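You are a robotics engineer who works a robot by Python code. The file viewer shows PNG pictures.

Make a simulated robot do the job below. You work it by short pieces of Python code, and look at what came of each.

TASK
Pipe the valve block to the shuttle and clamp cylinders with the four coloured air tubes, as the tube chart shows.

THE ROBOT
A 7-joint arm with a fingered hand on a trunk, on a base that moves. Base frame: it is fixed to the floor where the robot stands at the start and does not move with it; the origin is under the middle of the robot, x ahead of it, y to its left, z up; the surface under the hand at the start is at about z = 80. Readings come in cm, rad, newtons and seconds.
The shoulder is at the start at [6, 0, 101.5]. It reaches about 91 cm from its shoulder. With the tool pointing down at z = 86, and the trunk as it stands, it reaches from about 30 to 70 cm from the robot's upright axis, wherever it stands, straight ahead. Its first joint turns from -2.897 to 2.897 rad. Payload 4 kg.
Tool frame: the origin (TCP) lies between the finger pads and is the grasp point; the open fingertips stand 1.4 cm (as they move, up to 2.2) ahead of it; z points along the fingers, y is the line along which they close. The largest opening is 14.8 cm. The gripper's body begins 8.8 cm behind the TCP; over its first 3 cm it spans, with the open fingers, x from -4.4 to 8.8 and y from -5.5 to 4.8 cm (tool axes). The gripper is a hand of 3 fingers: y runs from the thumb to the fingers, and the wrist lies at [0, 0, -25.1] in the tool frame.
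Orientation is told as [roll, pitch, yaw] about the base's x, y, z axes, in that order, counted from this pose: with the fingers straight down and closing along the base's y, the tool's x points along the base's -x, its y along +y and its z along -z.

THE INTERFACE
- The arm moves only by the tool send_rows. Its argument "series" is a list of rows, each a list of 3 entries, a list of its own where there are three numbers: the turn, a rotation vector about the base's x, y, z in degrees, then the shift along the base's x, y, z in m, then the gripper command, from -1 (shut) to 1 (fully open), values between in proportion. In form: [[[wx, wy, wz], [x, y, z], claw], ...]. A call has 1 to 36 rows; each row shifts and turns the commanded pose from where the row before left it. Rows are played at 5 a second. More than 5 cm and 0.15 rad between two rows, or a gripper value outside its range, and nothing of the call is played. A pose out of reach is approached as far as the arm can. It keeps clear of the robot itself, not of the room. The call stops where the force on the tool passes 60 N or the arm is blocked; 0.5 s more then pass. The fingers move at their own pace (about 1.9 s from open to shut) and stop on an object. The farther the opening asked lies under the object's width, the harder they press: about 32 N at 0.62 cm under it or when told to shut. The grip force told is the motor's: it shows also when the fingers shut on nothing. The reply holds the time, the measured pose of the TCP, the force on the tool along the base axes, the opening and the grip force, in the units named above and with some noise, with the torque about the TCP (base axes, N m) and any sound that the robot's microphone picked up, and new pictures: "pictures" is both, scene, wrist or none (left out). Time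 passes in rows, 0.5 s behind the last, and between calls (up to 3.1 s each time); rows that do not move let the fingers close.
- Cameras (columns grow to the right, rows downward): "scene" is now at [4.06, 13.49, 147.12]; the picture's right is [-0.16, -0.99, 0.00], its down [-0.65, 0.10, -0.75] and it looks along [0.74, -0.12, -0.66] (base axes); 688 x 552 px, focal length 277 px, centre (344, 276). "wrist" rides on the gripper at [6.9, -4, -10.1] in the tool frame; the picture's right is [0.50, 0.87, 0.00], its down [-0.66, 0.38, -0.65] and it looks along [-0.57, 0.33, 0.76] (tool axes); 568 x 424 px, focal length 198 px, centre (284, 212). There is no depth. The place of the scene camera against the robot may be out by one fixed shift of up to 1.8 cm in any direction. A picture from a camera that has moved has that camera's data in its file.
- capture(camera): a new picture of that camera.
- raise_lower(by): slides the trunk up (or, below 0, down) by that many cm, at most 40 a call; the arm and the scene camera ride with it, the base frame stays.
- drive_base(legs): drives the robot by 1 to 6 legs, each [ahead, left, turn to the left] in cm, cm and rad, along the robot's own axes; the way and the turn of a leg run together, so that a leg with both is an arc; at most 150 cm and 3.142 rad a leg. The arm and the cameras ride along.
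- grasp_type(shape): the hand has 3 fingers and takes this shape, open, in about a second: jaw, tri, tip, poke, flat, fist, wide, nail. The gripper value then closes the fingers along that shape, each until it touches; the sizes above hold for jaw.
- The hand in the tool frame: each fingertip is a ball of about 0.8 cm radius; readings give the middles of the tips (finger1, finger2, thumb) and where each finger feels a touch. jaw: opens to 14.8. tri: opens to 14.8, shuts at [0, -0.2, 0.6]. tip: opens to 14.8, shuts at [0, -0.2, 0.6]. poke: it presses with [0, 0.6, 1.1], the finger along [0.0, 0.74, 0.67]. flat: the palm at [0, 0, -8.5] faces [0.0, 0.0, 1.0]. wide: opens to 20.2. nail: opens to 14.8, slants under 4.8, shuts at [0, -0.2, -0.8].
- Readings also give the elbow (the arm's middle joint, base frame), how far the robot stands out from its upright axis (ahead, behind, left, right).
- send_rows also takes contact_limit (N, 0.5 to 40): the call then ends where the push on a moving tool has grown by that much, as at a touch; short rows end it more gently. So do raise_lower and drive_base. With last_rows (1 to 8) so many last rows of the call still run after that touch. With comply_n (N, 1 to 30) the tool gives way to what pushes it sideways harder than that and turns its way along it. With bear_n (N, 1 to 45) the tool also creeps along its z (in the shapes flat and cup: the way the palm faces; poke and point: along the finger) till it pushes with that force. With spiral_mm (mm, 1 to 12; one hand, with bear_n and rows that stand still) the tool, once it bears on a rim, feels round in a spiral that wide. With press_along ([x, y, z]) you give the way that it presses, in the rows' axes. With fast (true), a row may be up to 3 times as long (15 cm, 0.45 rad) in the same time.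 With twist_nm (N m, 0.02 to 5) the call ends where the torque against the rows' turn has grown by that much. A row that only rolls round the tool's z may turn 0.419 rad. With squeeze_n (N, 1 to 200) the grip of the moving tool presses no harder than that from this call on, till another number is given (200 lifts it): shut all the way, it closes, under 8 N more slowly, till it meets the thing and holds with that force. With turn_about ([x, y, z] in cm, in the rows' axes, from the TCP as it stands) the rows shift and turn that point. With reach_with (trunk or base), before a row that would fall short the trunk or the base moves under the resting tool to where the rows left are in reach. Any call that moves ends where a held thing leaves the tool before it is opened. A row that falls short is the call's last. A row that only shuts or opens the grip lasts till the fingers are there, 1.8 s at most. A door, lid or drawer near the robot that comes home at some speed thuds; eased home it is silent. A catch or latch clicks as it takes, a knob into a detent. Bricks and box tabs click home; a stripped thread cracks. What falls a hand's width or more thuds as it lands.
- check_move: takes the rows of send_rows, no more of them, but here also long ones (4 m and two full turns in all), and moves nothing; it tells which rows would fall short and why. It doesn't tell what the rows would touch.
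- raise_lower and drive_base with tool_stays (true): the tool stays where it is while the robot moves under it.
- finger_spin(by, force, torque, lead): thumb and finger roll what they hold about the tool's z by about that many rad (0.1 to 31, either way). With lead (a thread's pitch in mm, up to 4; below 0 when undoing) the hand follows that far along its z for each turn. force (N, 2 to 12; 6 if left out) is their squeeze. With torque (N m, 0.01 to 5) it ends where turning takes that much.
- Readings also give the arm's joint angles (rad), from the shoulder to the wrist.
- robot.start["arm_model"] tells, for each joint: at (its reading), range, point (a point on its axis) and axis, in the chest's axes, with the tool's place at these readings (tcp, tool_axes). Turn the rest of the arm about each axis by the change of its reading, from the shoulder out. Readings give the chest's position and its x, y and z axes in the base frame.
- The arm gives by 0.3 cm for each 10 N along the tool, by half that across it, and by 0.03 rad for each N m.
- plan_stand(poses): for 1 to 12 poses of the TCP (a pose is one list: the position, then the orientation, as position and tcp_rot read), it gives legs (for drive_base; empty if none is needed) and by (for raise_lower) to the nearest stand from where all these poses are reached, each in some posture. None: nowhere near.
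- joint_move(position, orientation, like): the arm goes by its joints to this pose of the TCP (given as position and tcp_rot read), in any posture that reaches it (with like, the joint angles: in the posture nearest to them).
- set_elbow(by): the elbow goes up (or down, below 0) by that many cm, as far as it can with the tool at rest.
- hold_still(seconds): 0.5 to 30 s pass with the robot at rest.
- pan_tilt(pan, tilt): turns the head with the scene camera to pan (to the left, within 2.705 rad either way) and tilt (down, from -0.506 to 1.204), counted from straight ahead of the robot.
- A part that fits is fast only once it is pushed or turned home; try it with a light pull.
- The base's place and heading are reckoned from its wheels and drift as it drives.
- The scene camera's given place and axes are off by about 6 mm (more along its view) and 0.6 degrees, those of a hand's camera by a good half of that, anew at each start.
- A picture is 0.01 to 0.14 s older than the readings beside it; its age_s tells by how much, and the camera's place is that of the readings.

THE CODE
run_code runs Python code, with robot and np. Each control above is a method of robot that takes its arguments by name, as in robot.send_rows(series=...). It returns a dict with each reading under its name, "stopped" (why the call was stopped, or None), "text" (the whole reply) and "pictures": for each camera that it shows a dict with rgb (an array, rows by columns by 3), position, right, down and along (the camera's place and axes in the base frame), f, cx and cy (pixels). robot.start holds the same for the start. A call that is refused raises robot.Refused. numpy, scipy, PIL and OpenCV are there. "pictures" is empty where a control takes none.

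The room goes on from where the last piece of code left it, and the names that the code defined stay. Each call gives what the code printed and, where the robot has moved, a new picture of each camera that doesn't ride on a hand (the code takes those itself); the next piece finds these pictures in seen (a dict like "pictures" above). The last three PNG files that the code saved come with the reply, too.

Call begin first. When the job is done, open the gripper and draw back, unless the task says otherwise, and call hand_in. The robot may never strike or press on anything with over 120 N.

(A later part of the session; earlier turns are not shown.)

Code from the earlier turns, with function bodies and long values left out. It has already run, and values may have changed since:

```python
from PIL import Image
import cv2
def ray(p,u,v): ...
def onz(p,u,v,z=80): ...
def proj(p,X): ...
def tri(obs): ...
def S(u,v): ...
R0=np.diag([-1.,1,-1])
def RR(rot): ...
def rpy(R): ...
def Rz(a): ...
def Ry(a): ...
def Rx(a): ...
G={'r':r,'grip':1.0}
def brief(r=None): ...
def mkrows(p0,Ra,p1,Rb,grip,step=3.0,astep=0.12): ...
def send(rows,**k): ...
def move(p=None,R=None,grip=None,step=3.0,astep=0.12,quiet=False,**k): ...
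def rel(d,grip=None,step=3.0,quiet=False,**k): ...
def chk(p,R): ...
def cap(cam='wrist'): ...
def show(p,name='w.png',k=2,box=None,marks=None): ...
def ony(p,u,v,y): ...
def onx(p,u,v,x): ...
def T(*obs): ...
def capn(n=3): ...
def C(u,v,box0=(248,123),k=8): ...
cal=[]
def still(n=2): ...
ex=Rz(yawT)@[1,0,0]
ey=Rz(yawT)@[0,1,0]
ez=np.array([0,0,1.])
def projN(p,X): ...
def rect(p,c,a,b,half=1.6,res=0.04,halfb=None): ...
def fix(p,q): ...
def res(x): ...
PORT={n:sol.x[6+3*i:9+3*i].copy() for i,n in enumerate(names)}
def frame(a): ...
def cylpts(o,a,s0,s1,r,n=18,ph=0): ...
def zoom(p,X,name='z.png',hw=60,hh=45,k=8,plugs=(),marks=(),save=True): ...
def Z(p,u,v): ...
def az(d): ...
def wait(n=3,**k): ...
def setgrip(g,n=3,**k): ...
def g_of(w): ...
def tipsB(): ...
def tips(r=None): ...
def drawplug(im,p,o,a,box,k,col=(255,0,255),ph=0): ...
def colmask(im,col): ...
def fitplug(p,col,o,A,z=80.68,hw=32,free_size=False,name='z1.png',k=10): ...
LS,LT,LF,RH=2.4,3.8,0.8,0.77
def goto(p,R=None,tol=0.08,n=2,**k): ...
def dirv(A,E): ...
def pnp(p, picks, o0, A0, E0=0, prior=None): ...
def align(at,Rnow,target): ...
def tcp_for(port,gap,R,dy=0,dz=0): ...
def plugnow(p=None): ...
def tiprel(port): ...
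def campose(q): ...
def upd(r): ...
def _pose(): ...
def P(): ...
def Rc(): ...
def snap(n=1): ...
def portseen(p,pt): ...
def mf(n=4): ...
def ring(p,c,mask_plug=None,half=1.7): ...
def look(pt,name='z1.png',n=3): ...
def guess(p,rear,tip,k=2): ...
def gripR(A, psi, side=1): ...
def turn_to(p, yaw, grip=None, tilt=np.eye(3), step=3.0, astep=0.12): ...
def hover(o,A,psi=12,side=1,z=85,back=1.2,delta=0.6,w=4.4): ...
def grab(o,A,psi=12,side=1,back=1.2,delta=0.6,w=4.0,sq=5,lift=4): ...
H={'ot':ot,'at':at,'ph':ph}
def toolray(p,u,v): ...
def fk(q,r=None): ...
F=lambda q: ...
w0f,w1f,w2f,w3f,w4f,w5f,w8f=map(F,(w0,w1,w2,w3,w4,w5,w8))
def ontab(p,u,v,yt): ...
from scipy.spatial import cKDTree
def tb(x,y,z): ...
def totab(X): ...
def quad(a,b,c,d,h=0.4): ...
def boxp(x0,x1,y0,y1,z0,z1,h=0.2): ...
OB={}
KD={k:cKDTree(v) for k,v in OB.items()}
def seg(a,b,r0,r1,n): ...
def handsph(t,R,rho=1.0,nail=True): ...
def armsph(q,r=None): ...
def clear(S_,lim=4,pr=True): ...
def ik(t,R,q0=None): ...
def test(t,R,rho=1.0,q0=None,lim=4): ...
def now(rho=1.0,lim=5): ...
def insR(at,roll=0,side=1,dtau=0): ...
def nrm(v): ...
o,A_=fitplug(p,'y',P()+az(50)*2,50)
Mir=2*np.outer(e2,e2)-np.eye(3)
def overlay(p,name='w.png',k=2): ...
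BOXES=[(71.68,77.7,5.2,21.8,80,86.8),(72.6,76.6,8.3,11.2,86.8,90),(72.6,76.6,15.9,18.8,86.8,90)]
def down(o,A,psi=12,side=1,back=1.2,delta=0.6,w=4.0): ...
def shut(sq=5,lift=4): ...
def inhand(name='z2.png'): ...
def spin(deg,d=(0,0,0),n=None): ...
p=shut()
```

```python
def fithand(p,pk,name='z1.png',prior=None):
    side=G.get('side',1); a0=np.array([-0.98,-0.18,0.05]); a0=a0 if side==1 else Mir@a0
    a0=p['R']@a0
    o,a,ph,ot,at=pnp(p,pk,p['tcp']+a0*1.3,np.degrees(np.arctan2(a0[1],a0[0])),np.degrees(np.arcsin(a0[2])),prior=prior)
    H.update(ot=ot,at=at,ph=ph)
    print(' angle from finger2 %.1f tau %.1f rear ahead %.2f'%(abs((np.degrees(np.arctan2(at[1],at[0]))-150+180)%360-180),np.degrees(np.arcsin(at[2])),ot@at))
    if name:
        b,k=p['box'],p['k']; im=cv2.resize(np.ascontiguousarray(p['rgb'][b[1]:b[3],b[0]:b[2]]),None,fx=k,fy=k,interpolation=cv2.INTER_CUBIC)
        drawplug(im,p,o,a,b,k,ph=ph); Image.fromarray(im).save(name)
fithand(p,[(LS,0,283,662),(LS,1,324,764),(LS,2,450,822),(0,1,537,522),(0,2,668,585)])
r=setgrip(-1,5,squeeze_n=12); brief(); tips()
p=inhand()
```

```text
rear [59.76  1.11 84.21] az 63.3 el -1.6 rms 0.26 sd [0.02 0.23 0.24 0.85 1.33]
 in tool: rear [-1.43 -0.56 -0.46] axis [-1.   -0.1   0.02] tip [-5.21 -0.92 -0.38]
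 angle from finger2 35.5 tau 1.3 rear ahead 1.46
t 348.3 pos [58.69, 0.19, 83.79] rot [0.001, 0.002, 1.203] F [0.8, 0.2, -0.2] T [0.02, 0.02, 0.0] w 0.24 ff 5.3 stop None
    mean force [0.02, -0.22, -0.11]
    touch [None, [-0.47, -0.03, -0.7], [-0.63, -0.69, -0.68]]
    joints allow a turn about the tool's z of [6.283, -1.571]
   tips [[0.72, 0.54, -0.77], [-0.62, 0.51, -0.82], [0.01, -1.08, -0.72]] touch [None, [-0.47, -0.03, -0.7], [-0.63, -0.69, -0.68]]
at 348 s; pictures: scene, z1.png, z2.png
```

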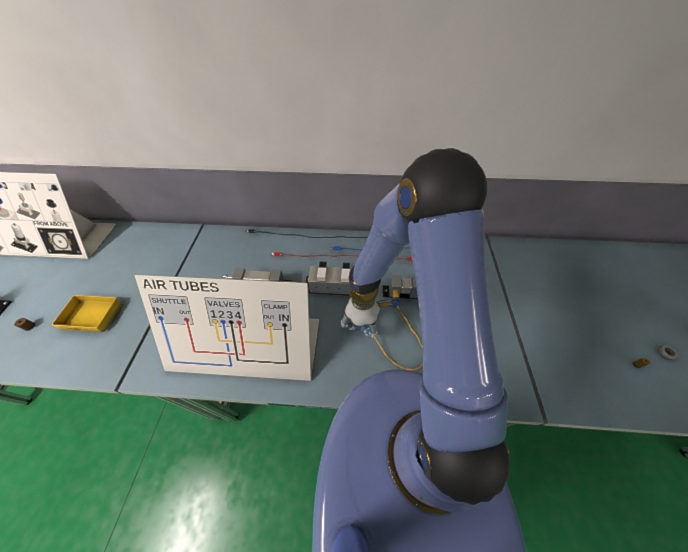

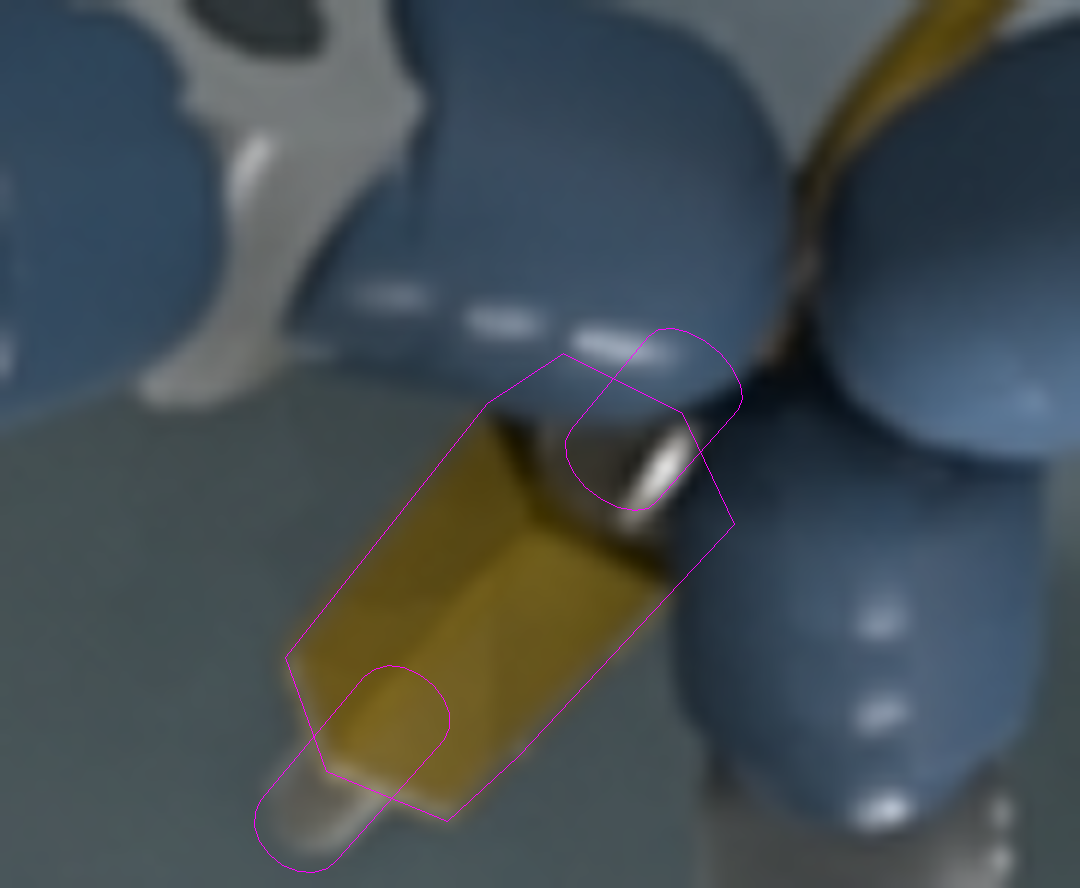

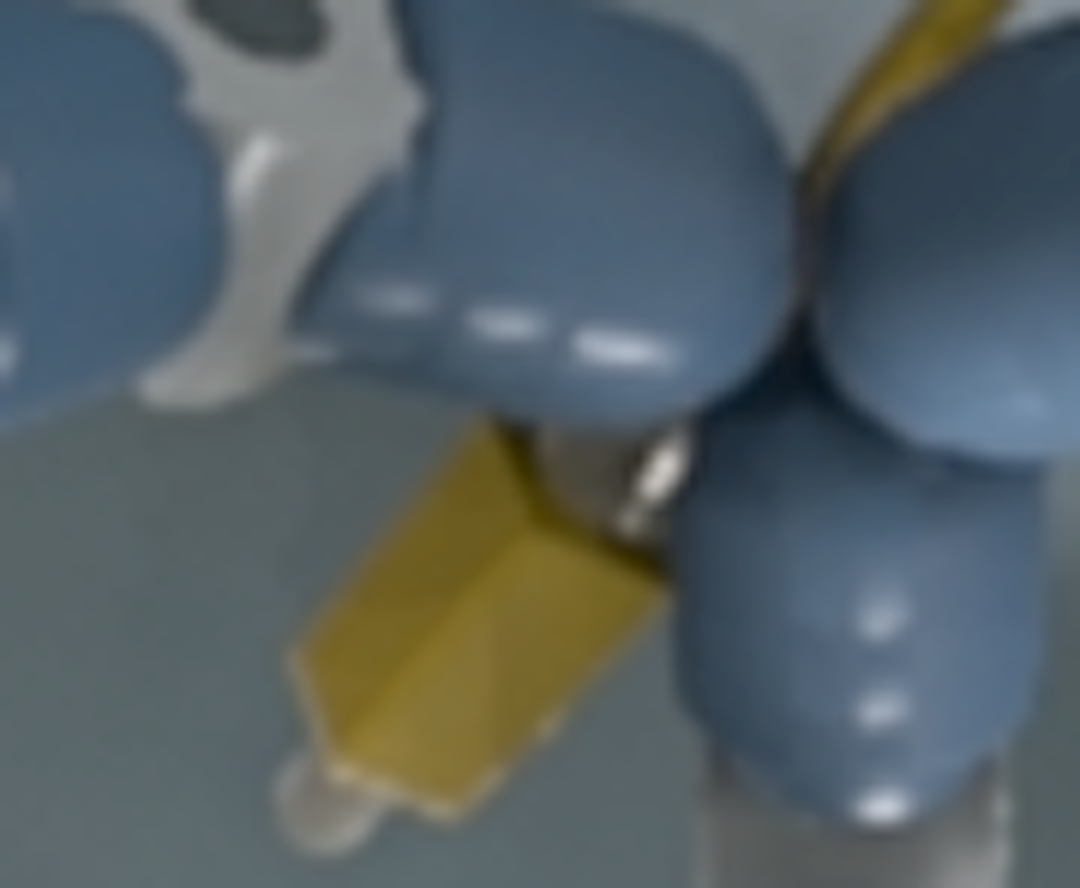

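```python
LT=3.75
for roll in (0,15,25,35):
    R=insR(H['at'],roll)
    for gap in (-1.6,1.5):
        print(roll,gap,end=' '); test(tcp_for(PORT['v1'],gap,R),R,rho=0.85)
```

```text
0 -1.6 ik err 0.01 [-0.53  0.91  0.01  1.62 -0.04  0.59 -1.03] elbow [ 50.32   3.7  133.17] clear {'palm-valve': 3.4, 'f1-valve': 3.6, 'f2-valve': -0.5, 'th-valve': 2.4}
0 1.5 ik err 0.01 [-0.58  0.87 -0.    1.74 -0.02  0.52 -1.01] elbow [ 48.86   4.41 134.52] clear {'palm-chart': 3.4, 'f1-chart': 3.6, 'f2-valve': 1.9, 'fore-chart': 3.3}
15 -1.6 ik err 0.01 [-0.24  0.89  0.24  1.77  0.11  0.37 -1.31] elbow [ 52.65  -3.28 134.02] clear {'palm-valve': 3.1, 'f1-valve': 3.6, 'f2-valve': -0.4, 'th-valve': 2.3}
15 1.5 ik err 0.01 [-0.26  0.84  0.25  1.88  0.13  0.3  -1.31] elbow [ 51.68  -2.89 135.24] clear {'f2-valve': 2.1}
25 -1.6 ik err 0.00 [ 0.02  0.94  0.47  1.83  0.14  0.26 -1.49] elbow [ 54.52  -9.73 132.61] clear {'palm-valve': 2.8, 'f1-valve': 3.6, 'f2-valve': -0.3, 'th-valve': 2.3}
25 1.5 ik err 0.00 [ 0.02  0.91  0.49  1.94  0.14  0.18 -1.47] elbow [ 53.92  -9.81 133.59] clear {'f2-valve': 2.3}
35 -1.6 ik err 0.00 [ 0.27  1.07  0.68  1.87  0.09  0.2  -1.62] elbow [ 55.7  -16.82 129.16] clear {'palm-valve': 2.0, 'f1-valve': 3.6, 'f2-valve': -0.1, 'th-valve': 2.3}
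35 1.5 ik err 0.00 [ 0.29  1.05  0.7   1.98  0.06  0.11 -1.58] elbow [ 55.3  -17.27 129.83] clear {'f2-valve': 2.5}
at 348 s; pictures: none, as the robot has not moved
```

```python
PORT['v1']=tb(71.68,19.28,84.0); PORT['v2']=tb(71.68,15.49,84.0); PORT['v3']=tb(71.68,11.68,84.0); PORT['v4']=tb(71.68,7.87,84.0); PORT['cIN'][2]=84.0
pt=PORT['v1']; Ri=insR(H['at'],25)
move([60,5,88],Rz(-35)@Rc(),step=1.0,astep=0.08,quiet=True)
move(tcp_for(pt,3,Ri,dz=1),Ri,step=1.0,astep=0.08,quiet=True); now()
move(tcp_for(pt,1.2,Ri),Ri,step=0.6,quiet=True); wait(2); brief(); tips(); now()
G['yaw']=0
p,X,e=look(pt,'z1.png'); show(p,'w.png'); p=inhand()
```

```text
clear {'f2-valve': 4.1}
t 354.9 pos [66.59, 15.19, 83.63] rot [0.43, -0.064, 0.005] F [-0.2, 0.3, -0.1] T [0.0, 0.01, 0.01] w 0.23 ff 5.5 stop None
    mean force [0.1, 0.05, -0.19]
    touch [None, [-0.35, 0.14, -0.7], [-0.55, -0.67, -0.67]]
    joints allow a turn about the tool's z of [5.411, -2.618]
   tips [[0.7, 0.31, -0.8], [-0.5, 0.5, -0.85], [0.01, -1.08, -0.72]] touch [None, [-0.35, 0.14, -0.7], [-0.55, -0.67, -0.67]]
clear {'palm-valve': 4.5, 'f2-valve': 1.9, 'th-valve': 4.9}
ring [72.86 14.33 84.02] score 0.98 model tip rel [-1.09 -0.15 -0.06]
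at 355 s; pictures: scene, z1.png, w.png, z2.png
```

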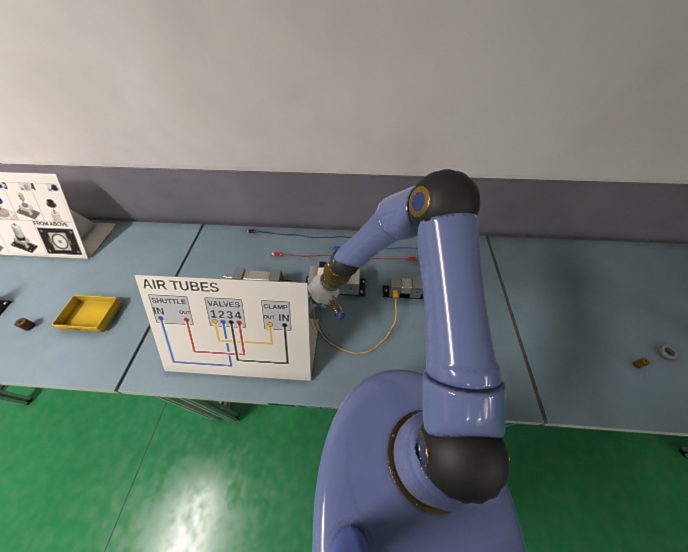

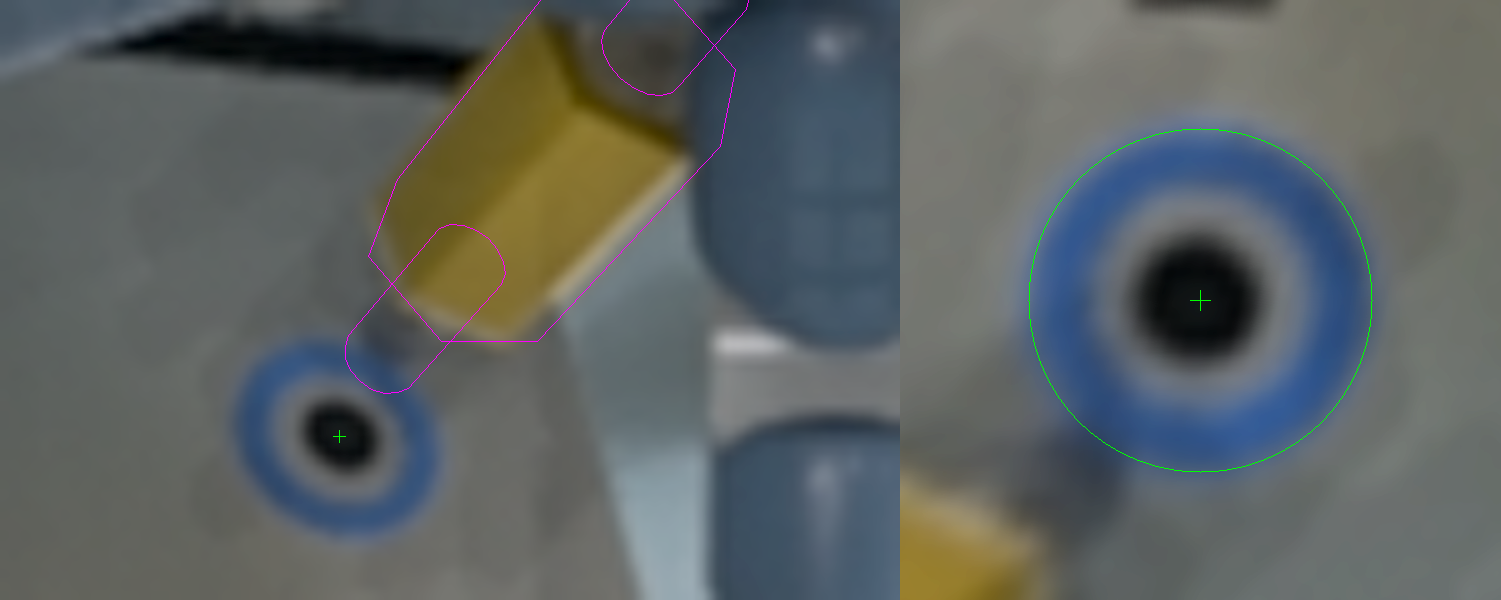

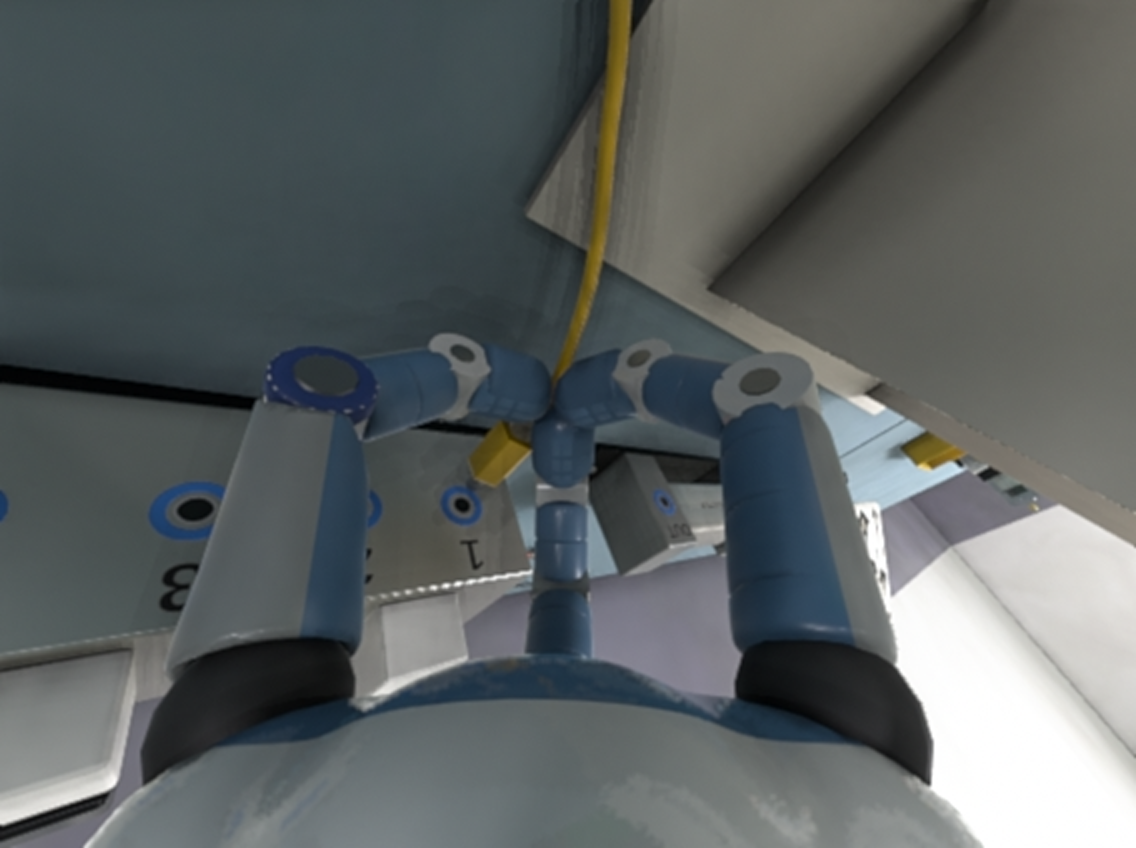

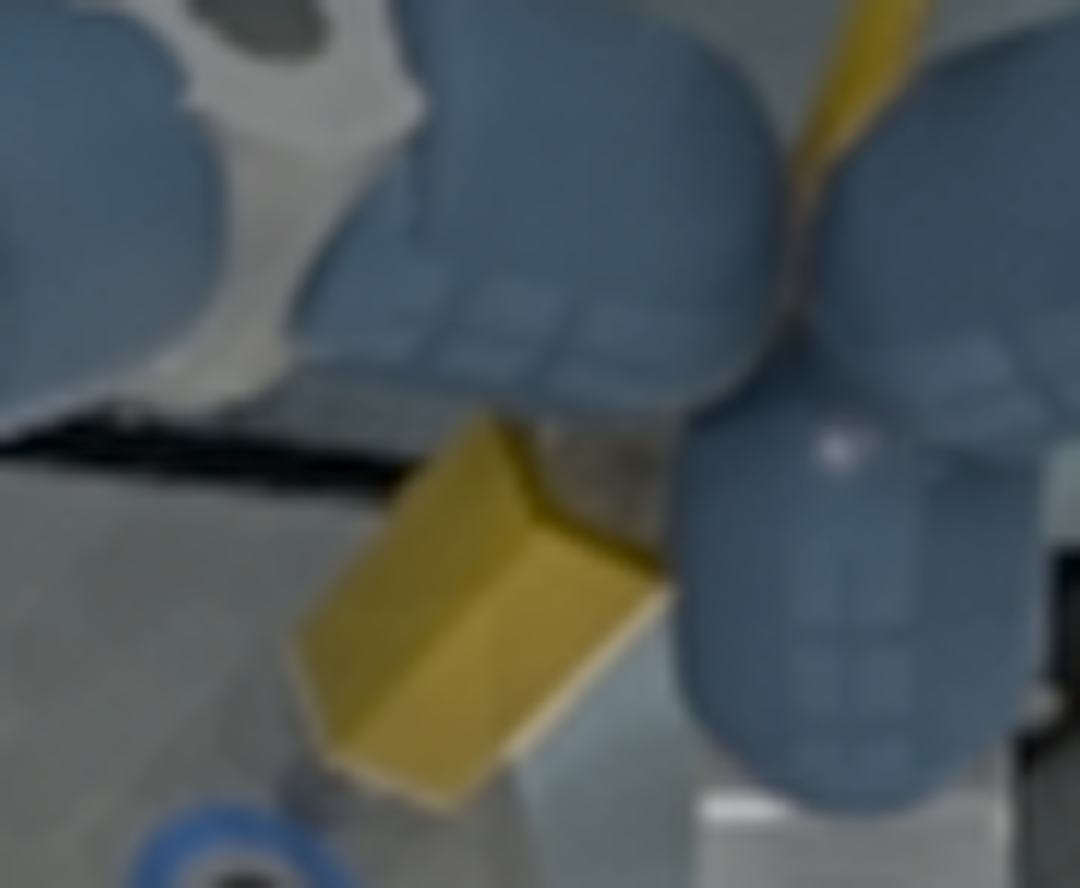

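```python
def zprior(p,z0=-0.45,sd=0.12): return lambda x:[((p['R'].T@(x[:3]-p['tcp']))[2]-z0)/sd*0.4]
def hexph(p):  # keep the drawn hexagon's roll in step with the hand
    return H['ph']
fithand(p,[(LS,0,288,645),(LS,1,327,757),(LS,2,449,812),(0,1,540,518),(0,2,670,583)],name=None,prior=zprior(p))
def centre(pt,adv=0.0,dy=0,dz=0,name='z1.png'):
    p,X,e=look(pt,name)
    rel(-ey*(e[1]-dy)-ez*(e[2]-dz)+ex*adv,quiet=True); return e
e=centre(pt,0.5)
e=centre(pt,0.15)
r=rel(ex*1.2,step=0.1,contact_limit=2); tips(); print(mf())
p,X,e=look(pt,'z2.png')
```

```text
rear [67.98 14.54 83.96] az -3.9 el -1.2 rms 0.10 sd [0.11 0.08 0.08 0.8  0.69]
 in tool: rear [-1.39 -0.54 -0.47] axis [-0.99 -0.1   0.05] tip [-5.12 -0.93 -0.3 ]
 angle from finger2 35.9 tau 2.6 rear ahead 1.41
ring [72.86 14.33 84.04] score 0.97 model tip rel [-1.13 -0.13 -0.16]
ring [72.85 14.25 84.08] score 0.98 model tip rel [-0.62  0.09 -0.12]
t 358.3 pos [67.92, 15.2, 84.0] rot [0.432, -0.064, 0.003] F [-0.1, -0.2, 0.3] T [-0.01, -0.02, -0.05] w 0.19 ff 6.6 stop stopped in row 9: the force on the tool changed by as much as was asked; the commanded pose now lies on the row's line, as far along as the tool got
    touch [None, [-0.43, 0.09, -0.54], [-0.59, -0.86, -0.76]]
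    joints allow a turn about the tool's z of [5.411, -2.618]
    stopped in row 9 the force on the tool changed by as much as was asked; the commanded pose now lies on the row's line, as far along as the tool got
   tips [[0.59, 0.39, -0.82], [-0.5, 0.5, -0.85], [0.01, -1.08, -0.72]] touch [None, [-0.43, 0.09, -0.54], [-0.59, -0.86, -0.76]]
[-0.41  0.15 -0.22]
ring [72.86 14.41 83.98] score 0.97 model tip rel [ 0.2  -0.13  0.2 ]
at 359 s; pictures: scene, z1.png, z2.png
```

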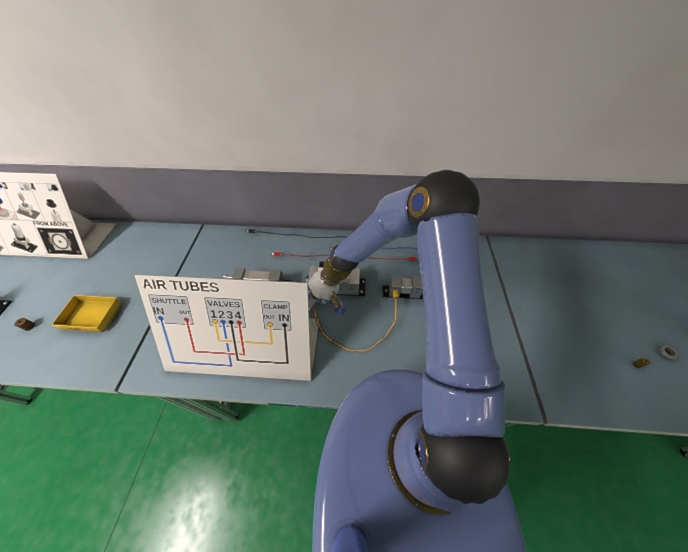

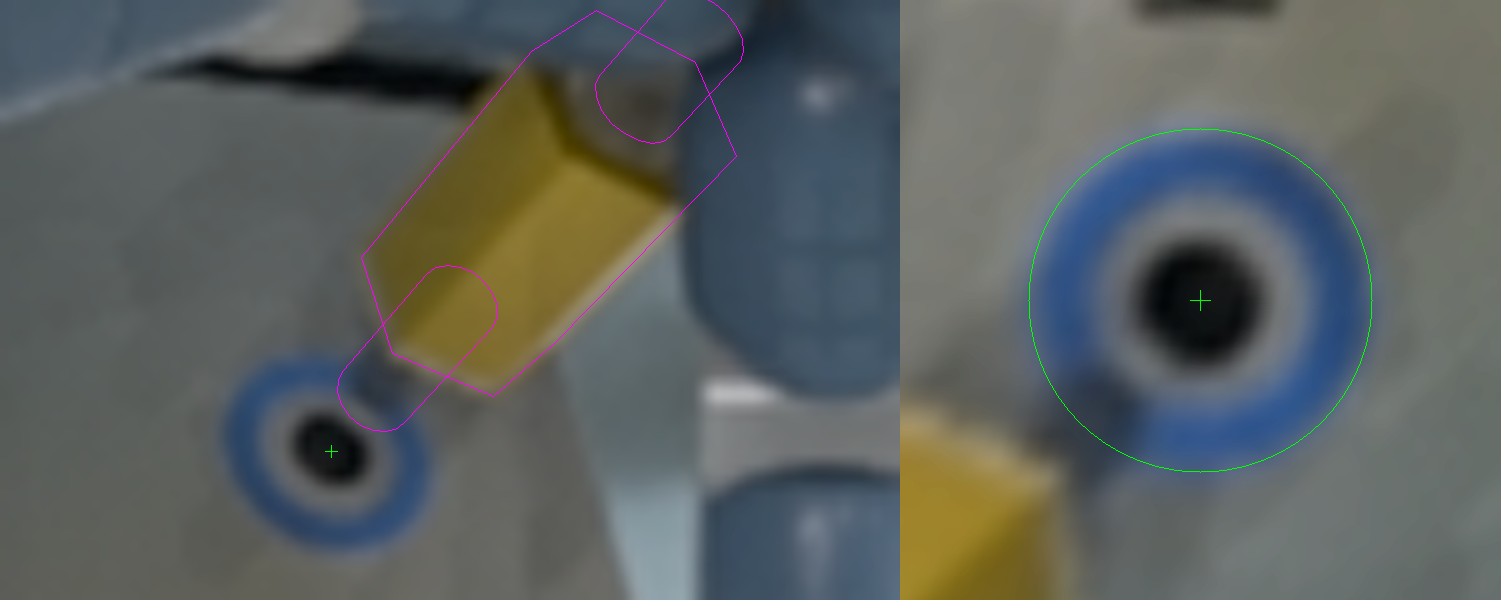

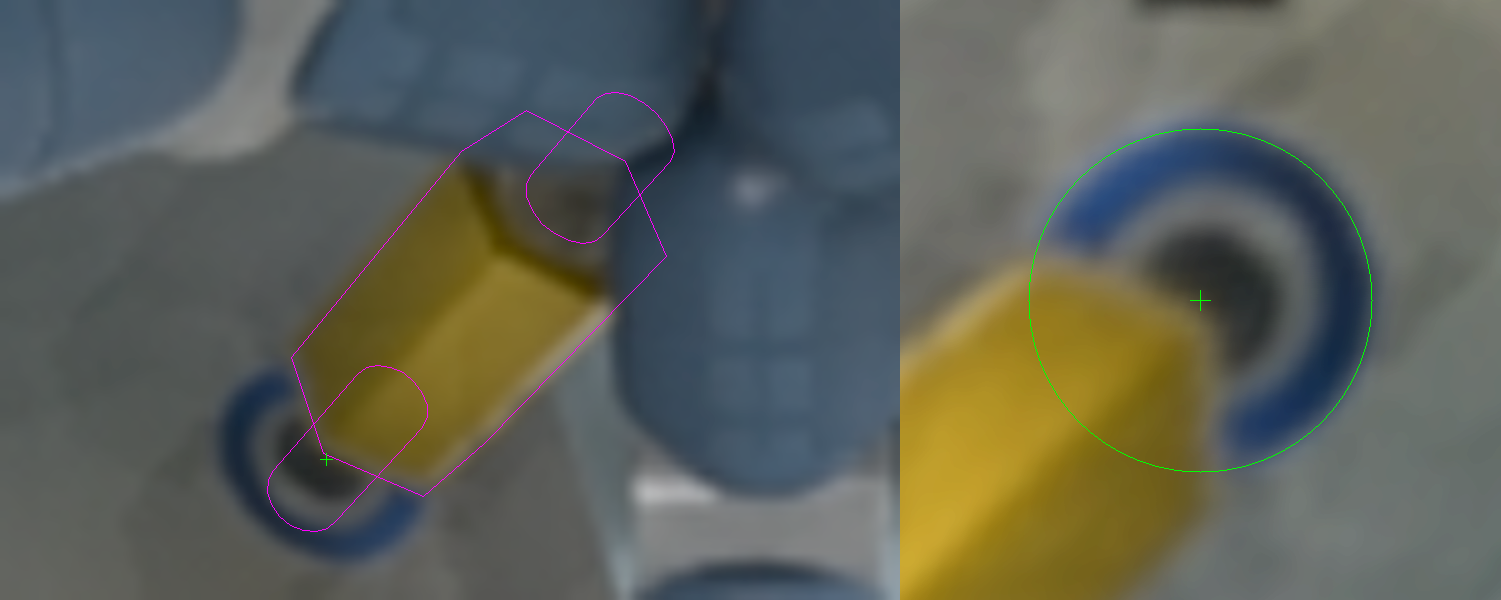

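```python
rel(-ez*0.06,quiet=True)
r=setgrip(-1,3,squeeze_n=15)
r=rel(ex*1.4,step=0.1,contact_limit=9); tips(); print(mf()); now(0.85)
p=snap(3); _=zoom(p,pt-ex*2,'z1.png',hw=50,hh=40,k=10,marks=[pt])
```

```text
t 363.2 pos [68.61, 15.18, 83.92] rot [0.431, -0.062, 0.003] F [-3.2, -1.0, 0.0] T [0.01, 0.0, -0.02] w 0.13 ff 15.0 stop stopped in row 12: the force on the tool changed by as much as was asked; the commanded pose now lies on the row's line, as far along as the tool got
    touch [None, None, [-0.67, -0.71, -0.67]]
    joints allow a turn about the tool's z of [5.411, -2.618]
    stopped in row 12 the force on the tool changed by as much as was asked; the commanded pose now lies on the row's line, as far along as the tool got
   tips [[0.61, 0.39, -0.93], [-0.38, 0.54, -0.91], [0.06, -1.0, -0.85]] touch [None, None, [-0.67, -0.71, -0.67]]
[-3.31  0.27 -0.6 ]
clear {'palm-valve': 3.3, 'f1-valve': 4.4, 'f2-valve': 0.5, 'th-valve': 3.1}
at 364 s; pictures: scene, z1.png
```

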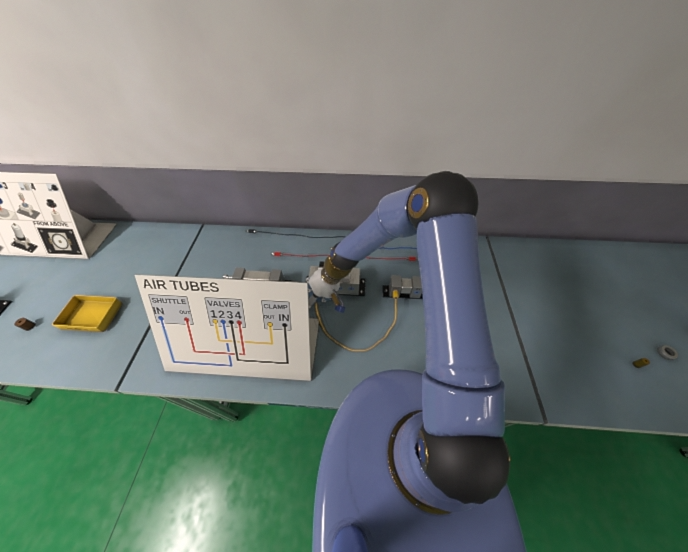

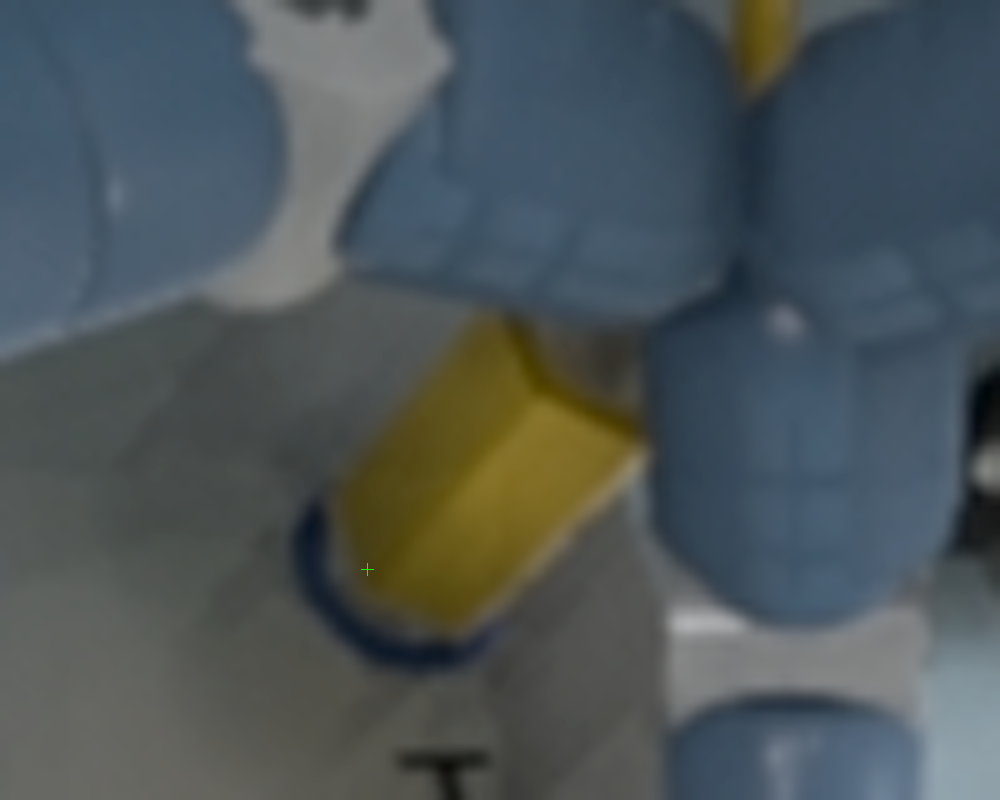

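```python
r=rel(ex*1.3,step=0.1,contact_limit=15); tips(); print(mf()); now(0.85)
p=snap(3); _=zoom(p,pt-ex*2,'z1.png',hw=50,hh=40,k=10,marks=[pt])
```

```text
t 367.4 pos [69.0, 15.09, 83.9] rot [0.431, -0.064, 0.01] F [-5.9, 0.2, 0.4] T [0.01, -0.08, -0.02] w 0.08 ff 14.9 stop stopped in row 13: the force on the tool changed by as much as was asked; the commanded pose now lies on the row's line, as far along as the tool got
    touch [None, [-4.02, 1.85, -2.51], [-0.47, -0.73, -0.53]]
    joints allow a turn about the tool's z of [5.411, -2.618]
    heard snap
    stopped in row 13 the force on the tool changed by as much as was asked; the commanded pose now lies on the row's line, as far along as the tool got
   tips [[0.51, 0.28, -0.96], [-0.36, 0.57, -0.8], [0.06, -1.0, -0.85]] touch [None, [-4.02, 1.85, -2.51], [-0.47, -0.73, -0.53]]
[-5.38  0.16 -0.51]
clear {'palm-valve': 3.0, 'f1-valve': 3.9, 'f2-valve': -0.0, 'th-valve': 2.5}
at 368 s; pictures: scene, z1.png
```

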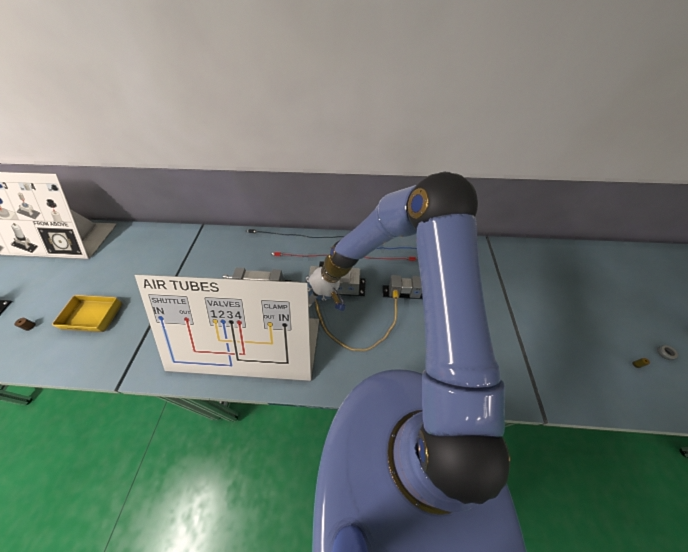

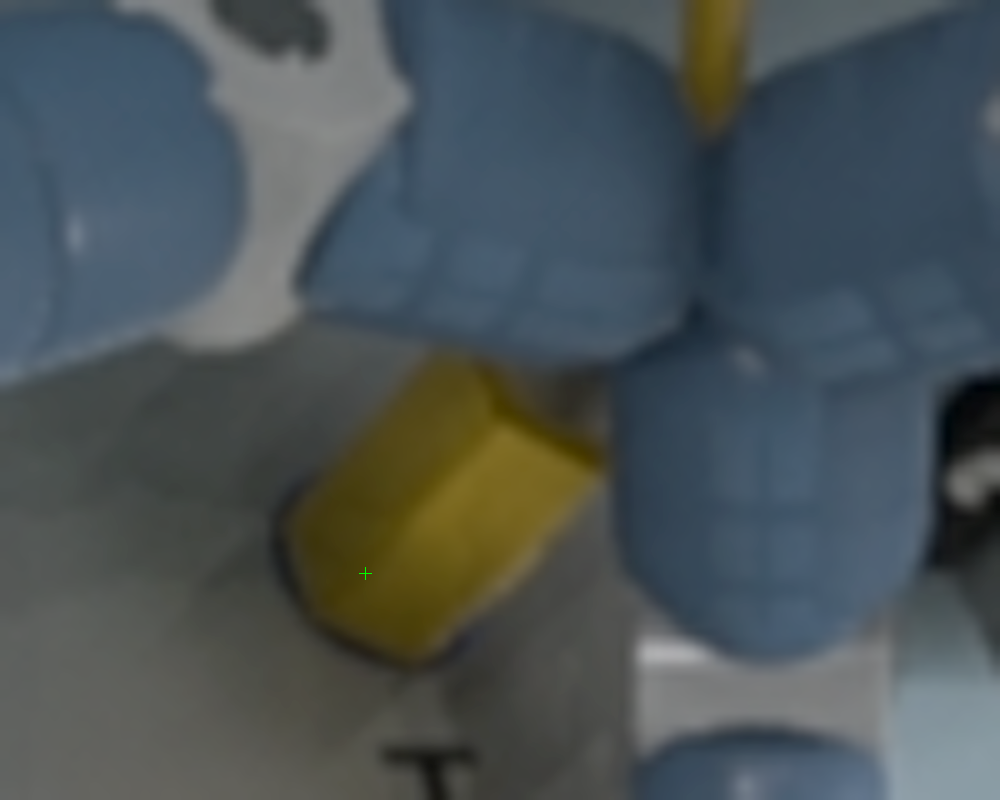

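```python
def pulltest(lim=4.5,nmax=9):
    for i in range(nmax):
        rel(-ex*0.2,quiet=True); f=mf(3); print(f,end=' ')
        if f[0]>lim: break
    print(); return f
def release(up=6,w=3.0,back=0.9):
    setgrip(g_of(1.5),3); rel(-ex*back,step=0.5,quiet=True,contact_limit=4)
    setgrip(g_of(w),4); tips()
    r=rel(-Rc()[:,2]*up,step=0.8,quiet=True,contact_limit=4); now(w/2+0.8)
f=pulltest()
p=snap(3); i1=zoom(p,pt-ex*2,hw=50,hh=40,k=6,marks=[pt],save=False)
release()
r=setgrip(g_of(7),4)
p=snap(3); i2=zoom(p,pt-ex*2,hw=50,hh=40,k=6,marks=[pt],save=False); show(p,'w.png')
Image.fromarray(np.hstack([i1,i2])).save('z1.png')
```

```text
[-2.17 -0.14 -0.23] [ 3.95  0.03 -0.9 ] [ 5.86  0.38 -0.31] 
   tips [[1.95, 1.07, -0.85], [-1.96, 1.1, -0.83], [0.0, -2.39, -0.85]] touch None
clear {'f2-valve': 3.0, 'th-valve': 4.5}
at 383 s; pictures: scene, w.png, z1.png
```

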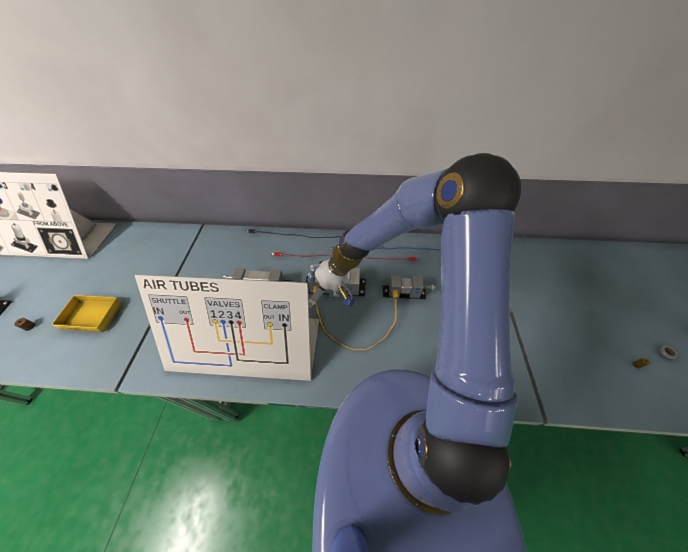

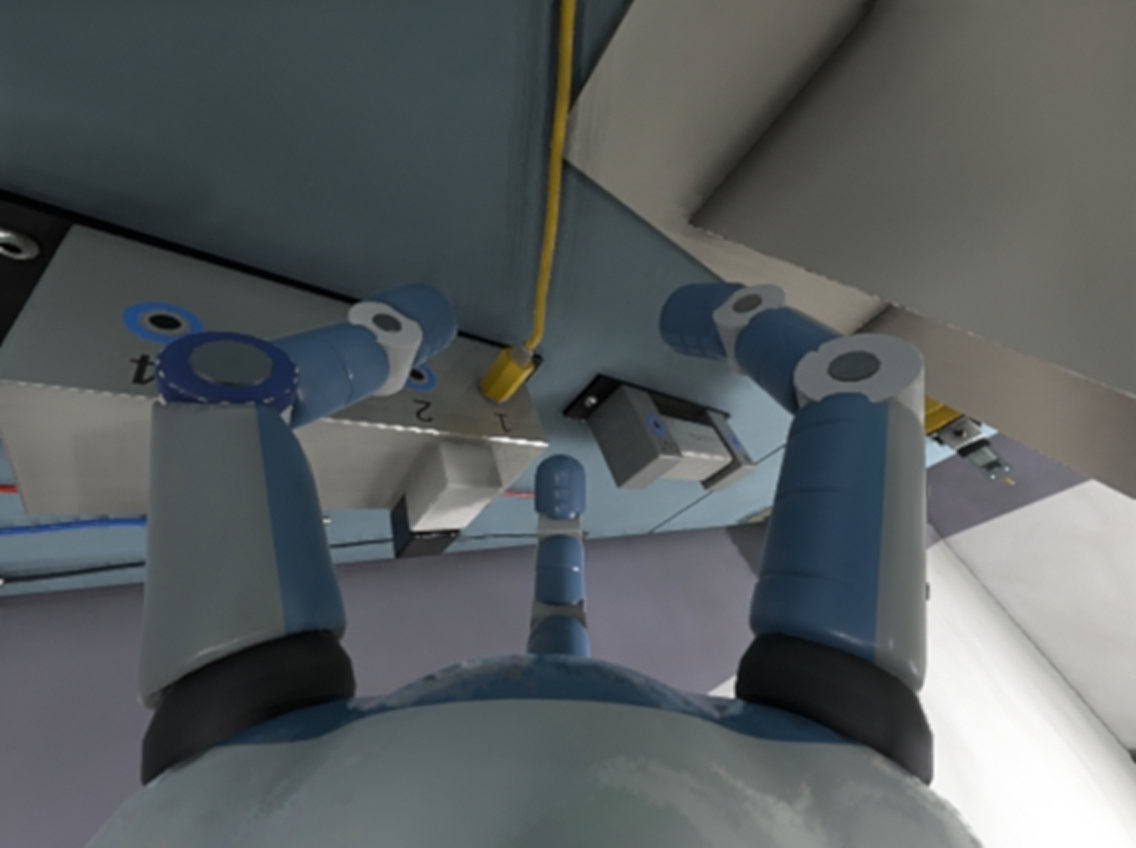

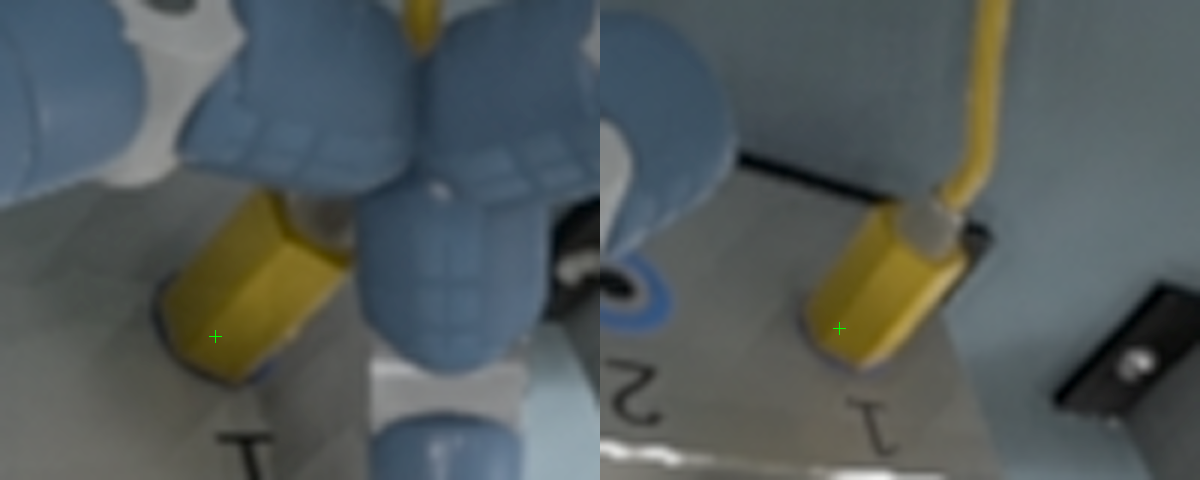

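```python
sv=[p]
move([68,10,97],Rx(20)@Rz(20)@R0,quiet=True); now(4.3); wait(1); sv.append(snap(2))
t_=np.array([72,22,98]); R_=Rx(25)@Rz(15)@R0; test(t_,R_,rho=4.3)
sc=seen['scene']
for uv in [(398,369),(370,376),(350,392),(335,420),(322,455),(315,500),(420,373),(440,382)]:
    print(uv,onz(sc,*uv,95)-[19.2,-11,0])
zoom(sv[0],tb(71.7,41,84),'z1.png',hw=60,hh=45,k=8); show(sv[1],'w.png')
```

```text
clear {}
ik err 0.00 [-0.08  0.78  0.54  1.56  0.03  0.68 -1.41] elbow [ 50.87  -6.98 137.3 ] clear {}
(398, 369) [22.28  2.73 95.  ]
(370, 376) [20.76  9.25 95.  ]
(350, 392) [17.37 13.83 95.  ]
(335, 420) [11.91 17.05 95.  ]
(322, 455) [ 5.83 19.5  95.  ]
(315, 500) [-0.97 20.49 95.  ]
(420, 373) [21.35 -2.16 95.  ]
(440, 382) [19.35 -6.29 95.  ]
at 384 s; pictures: scene, z1.png, w.png
```

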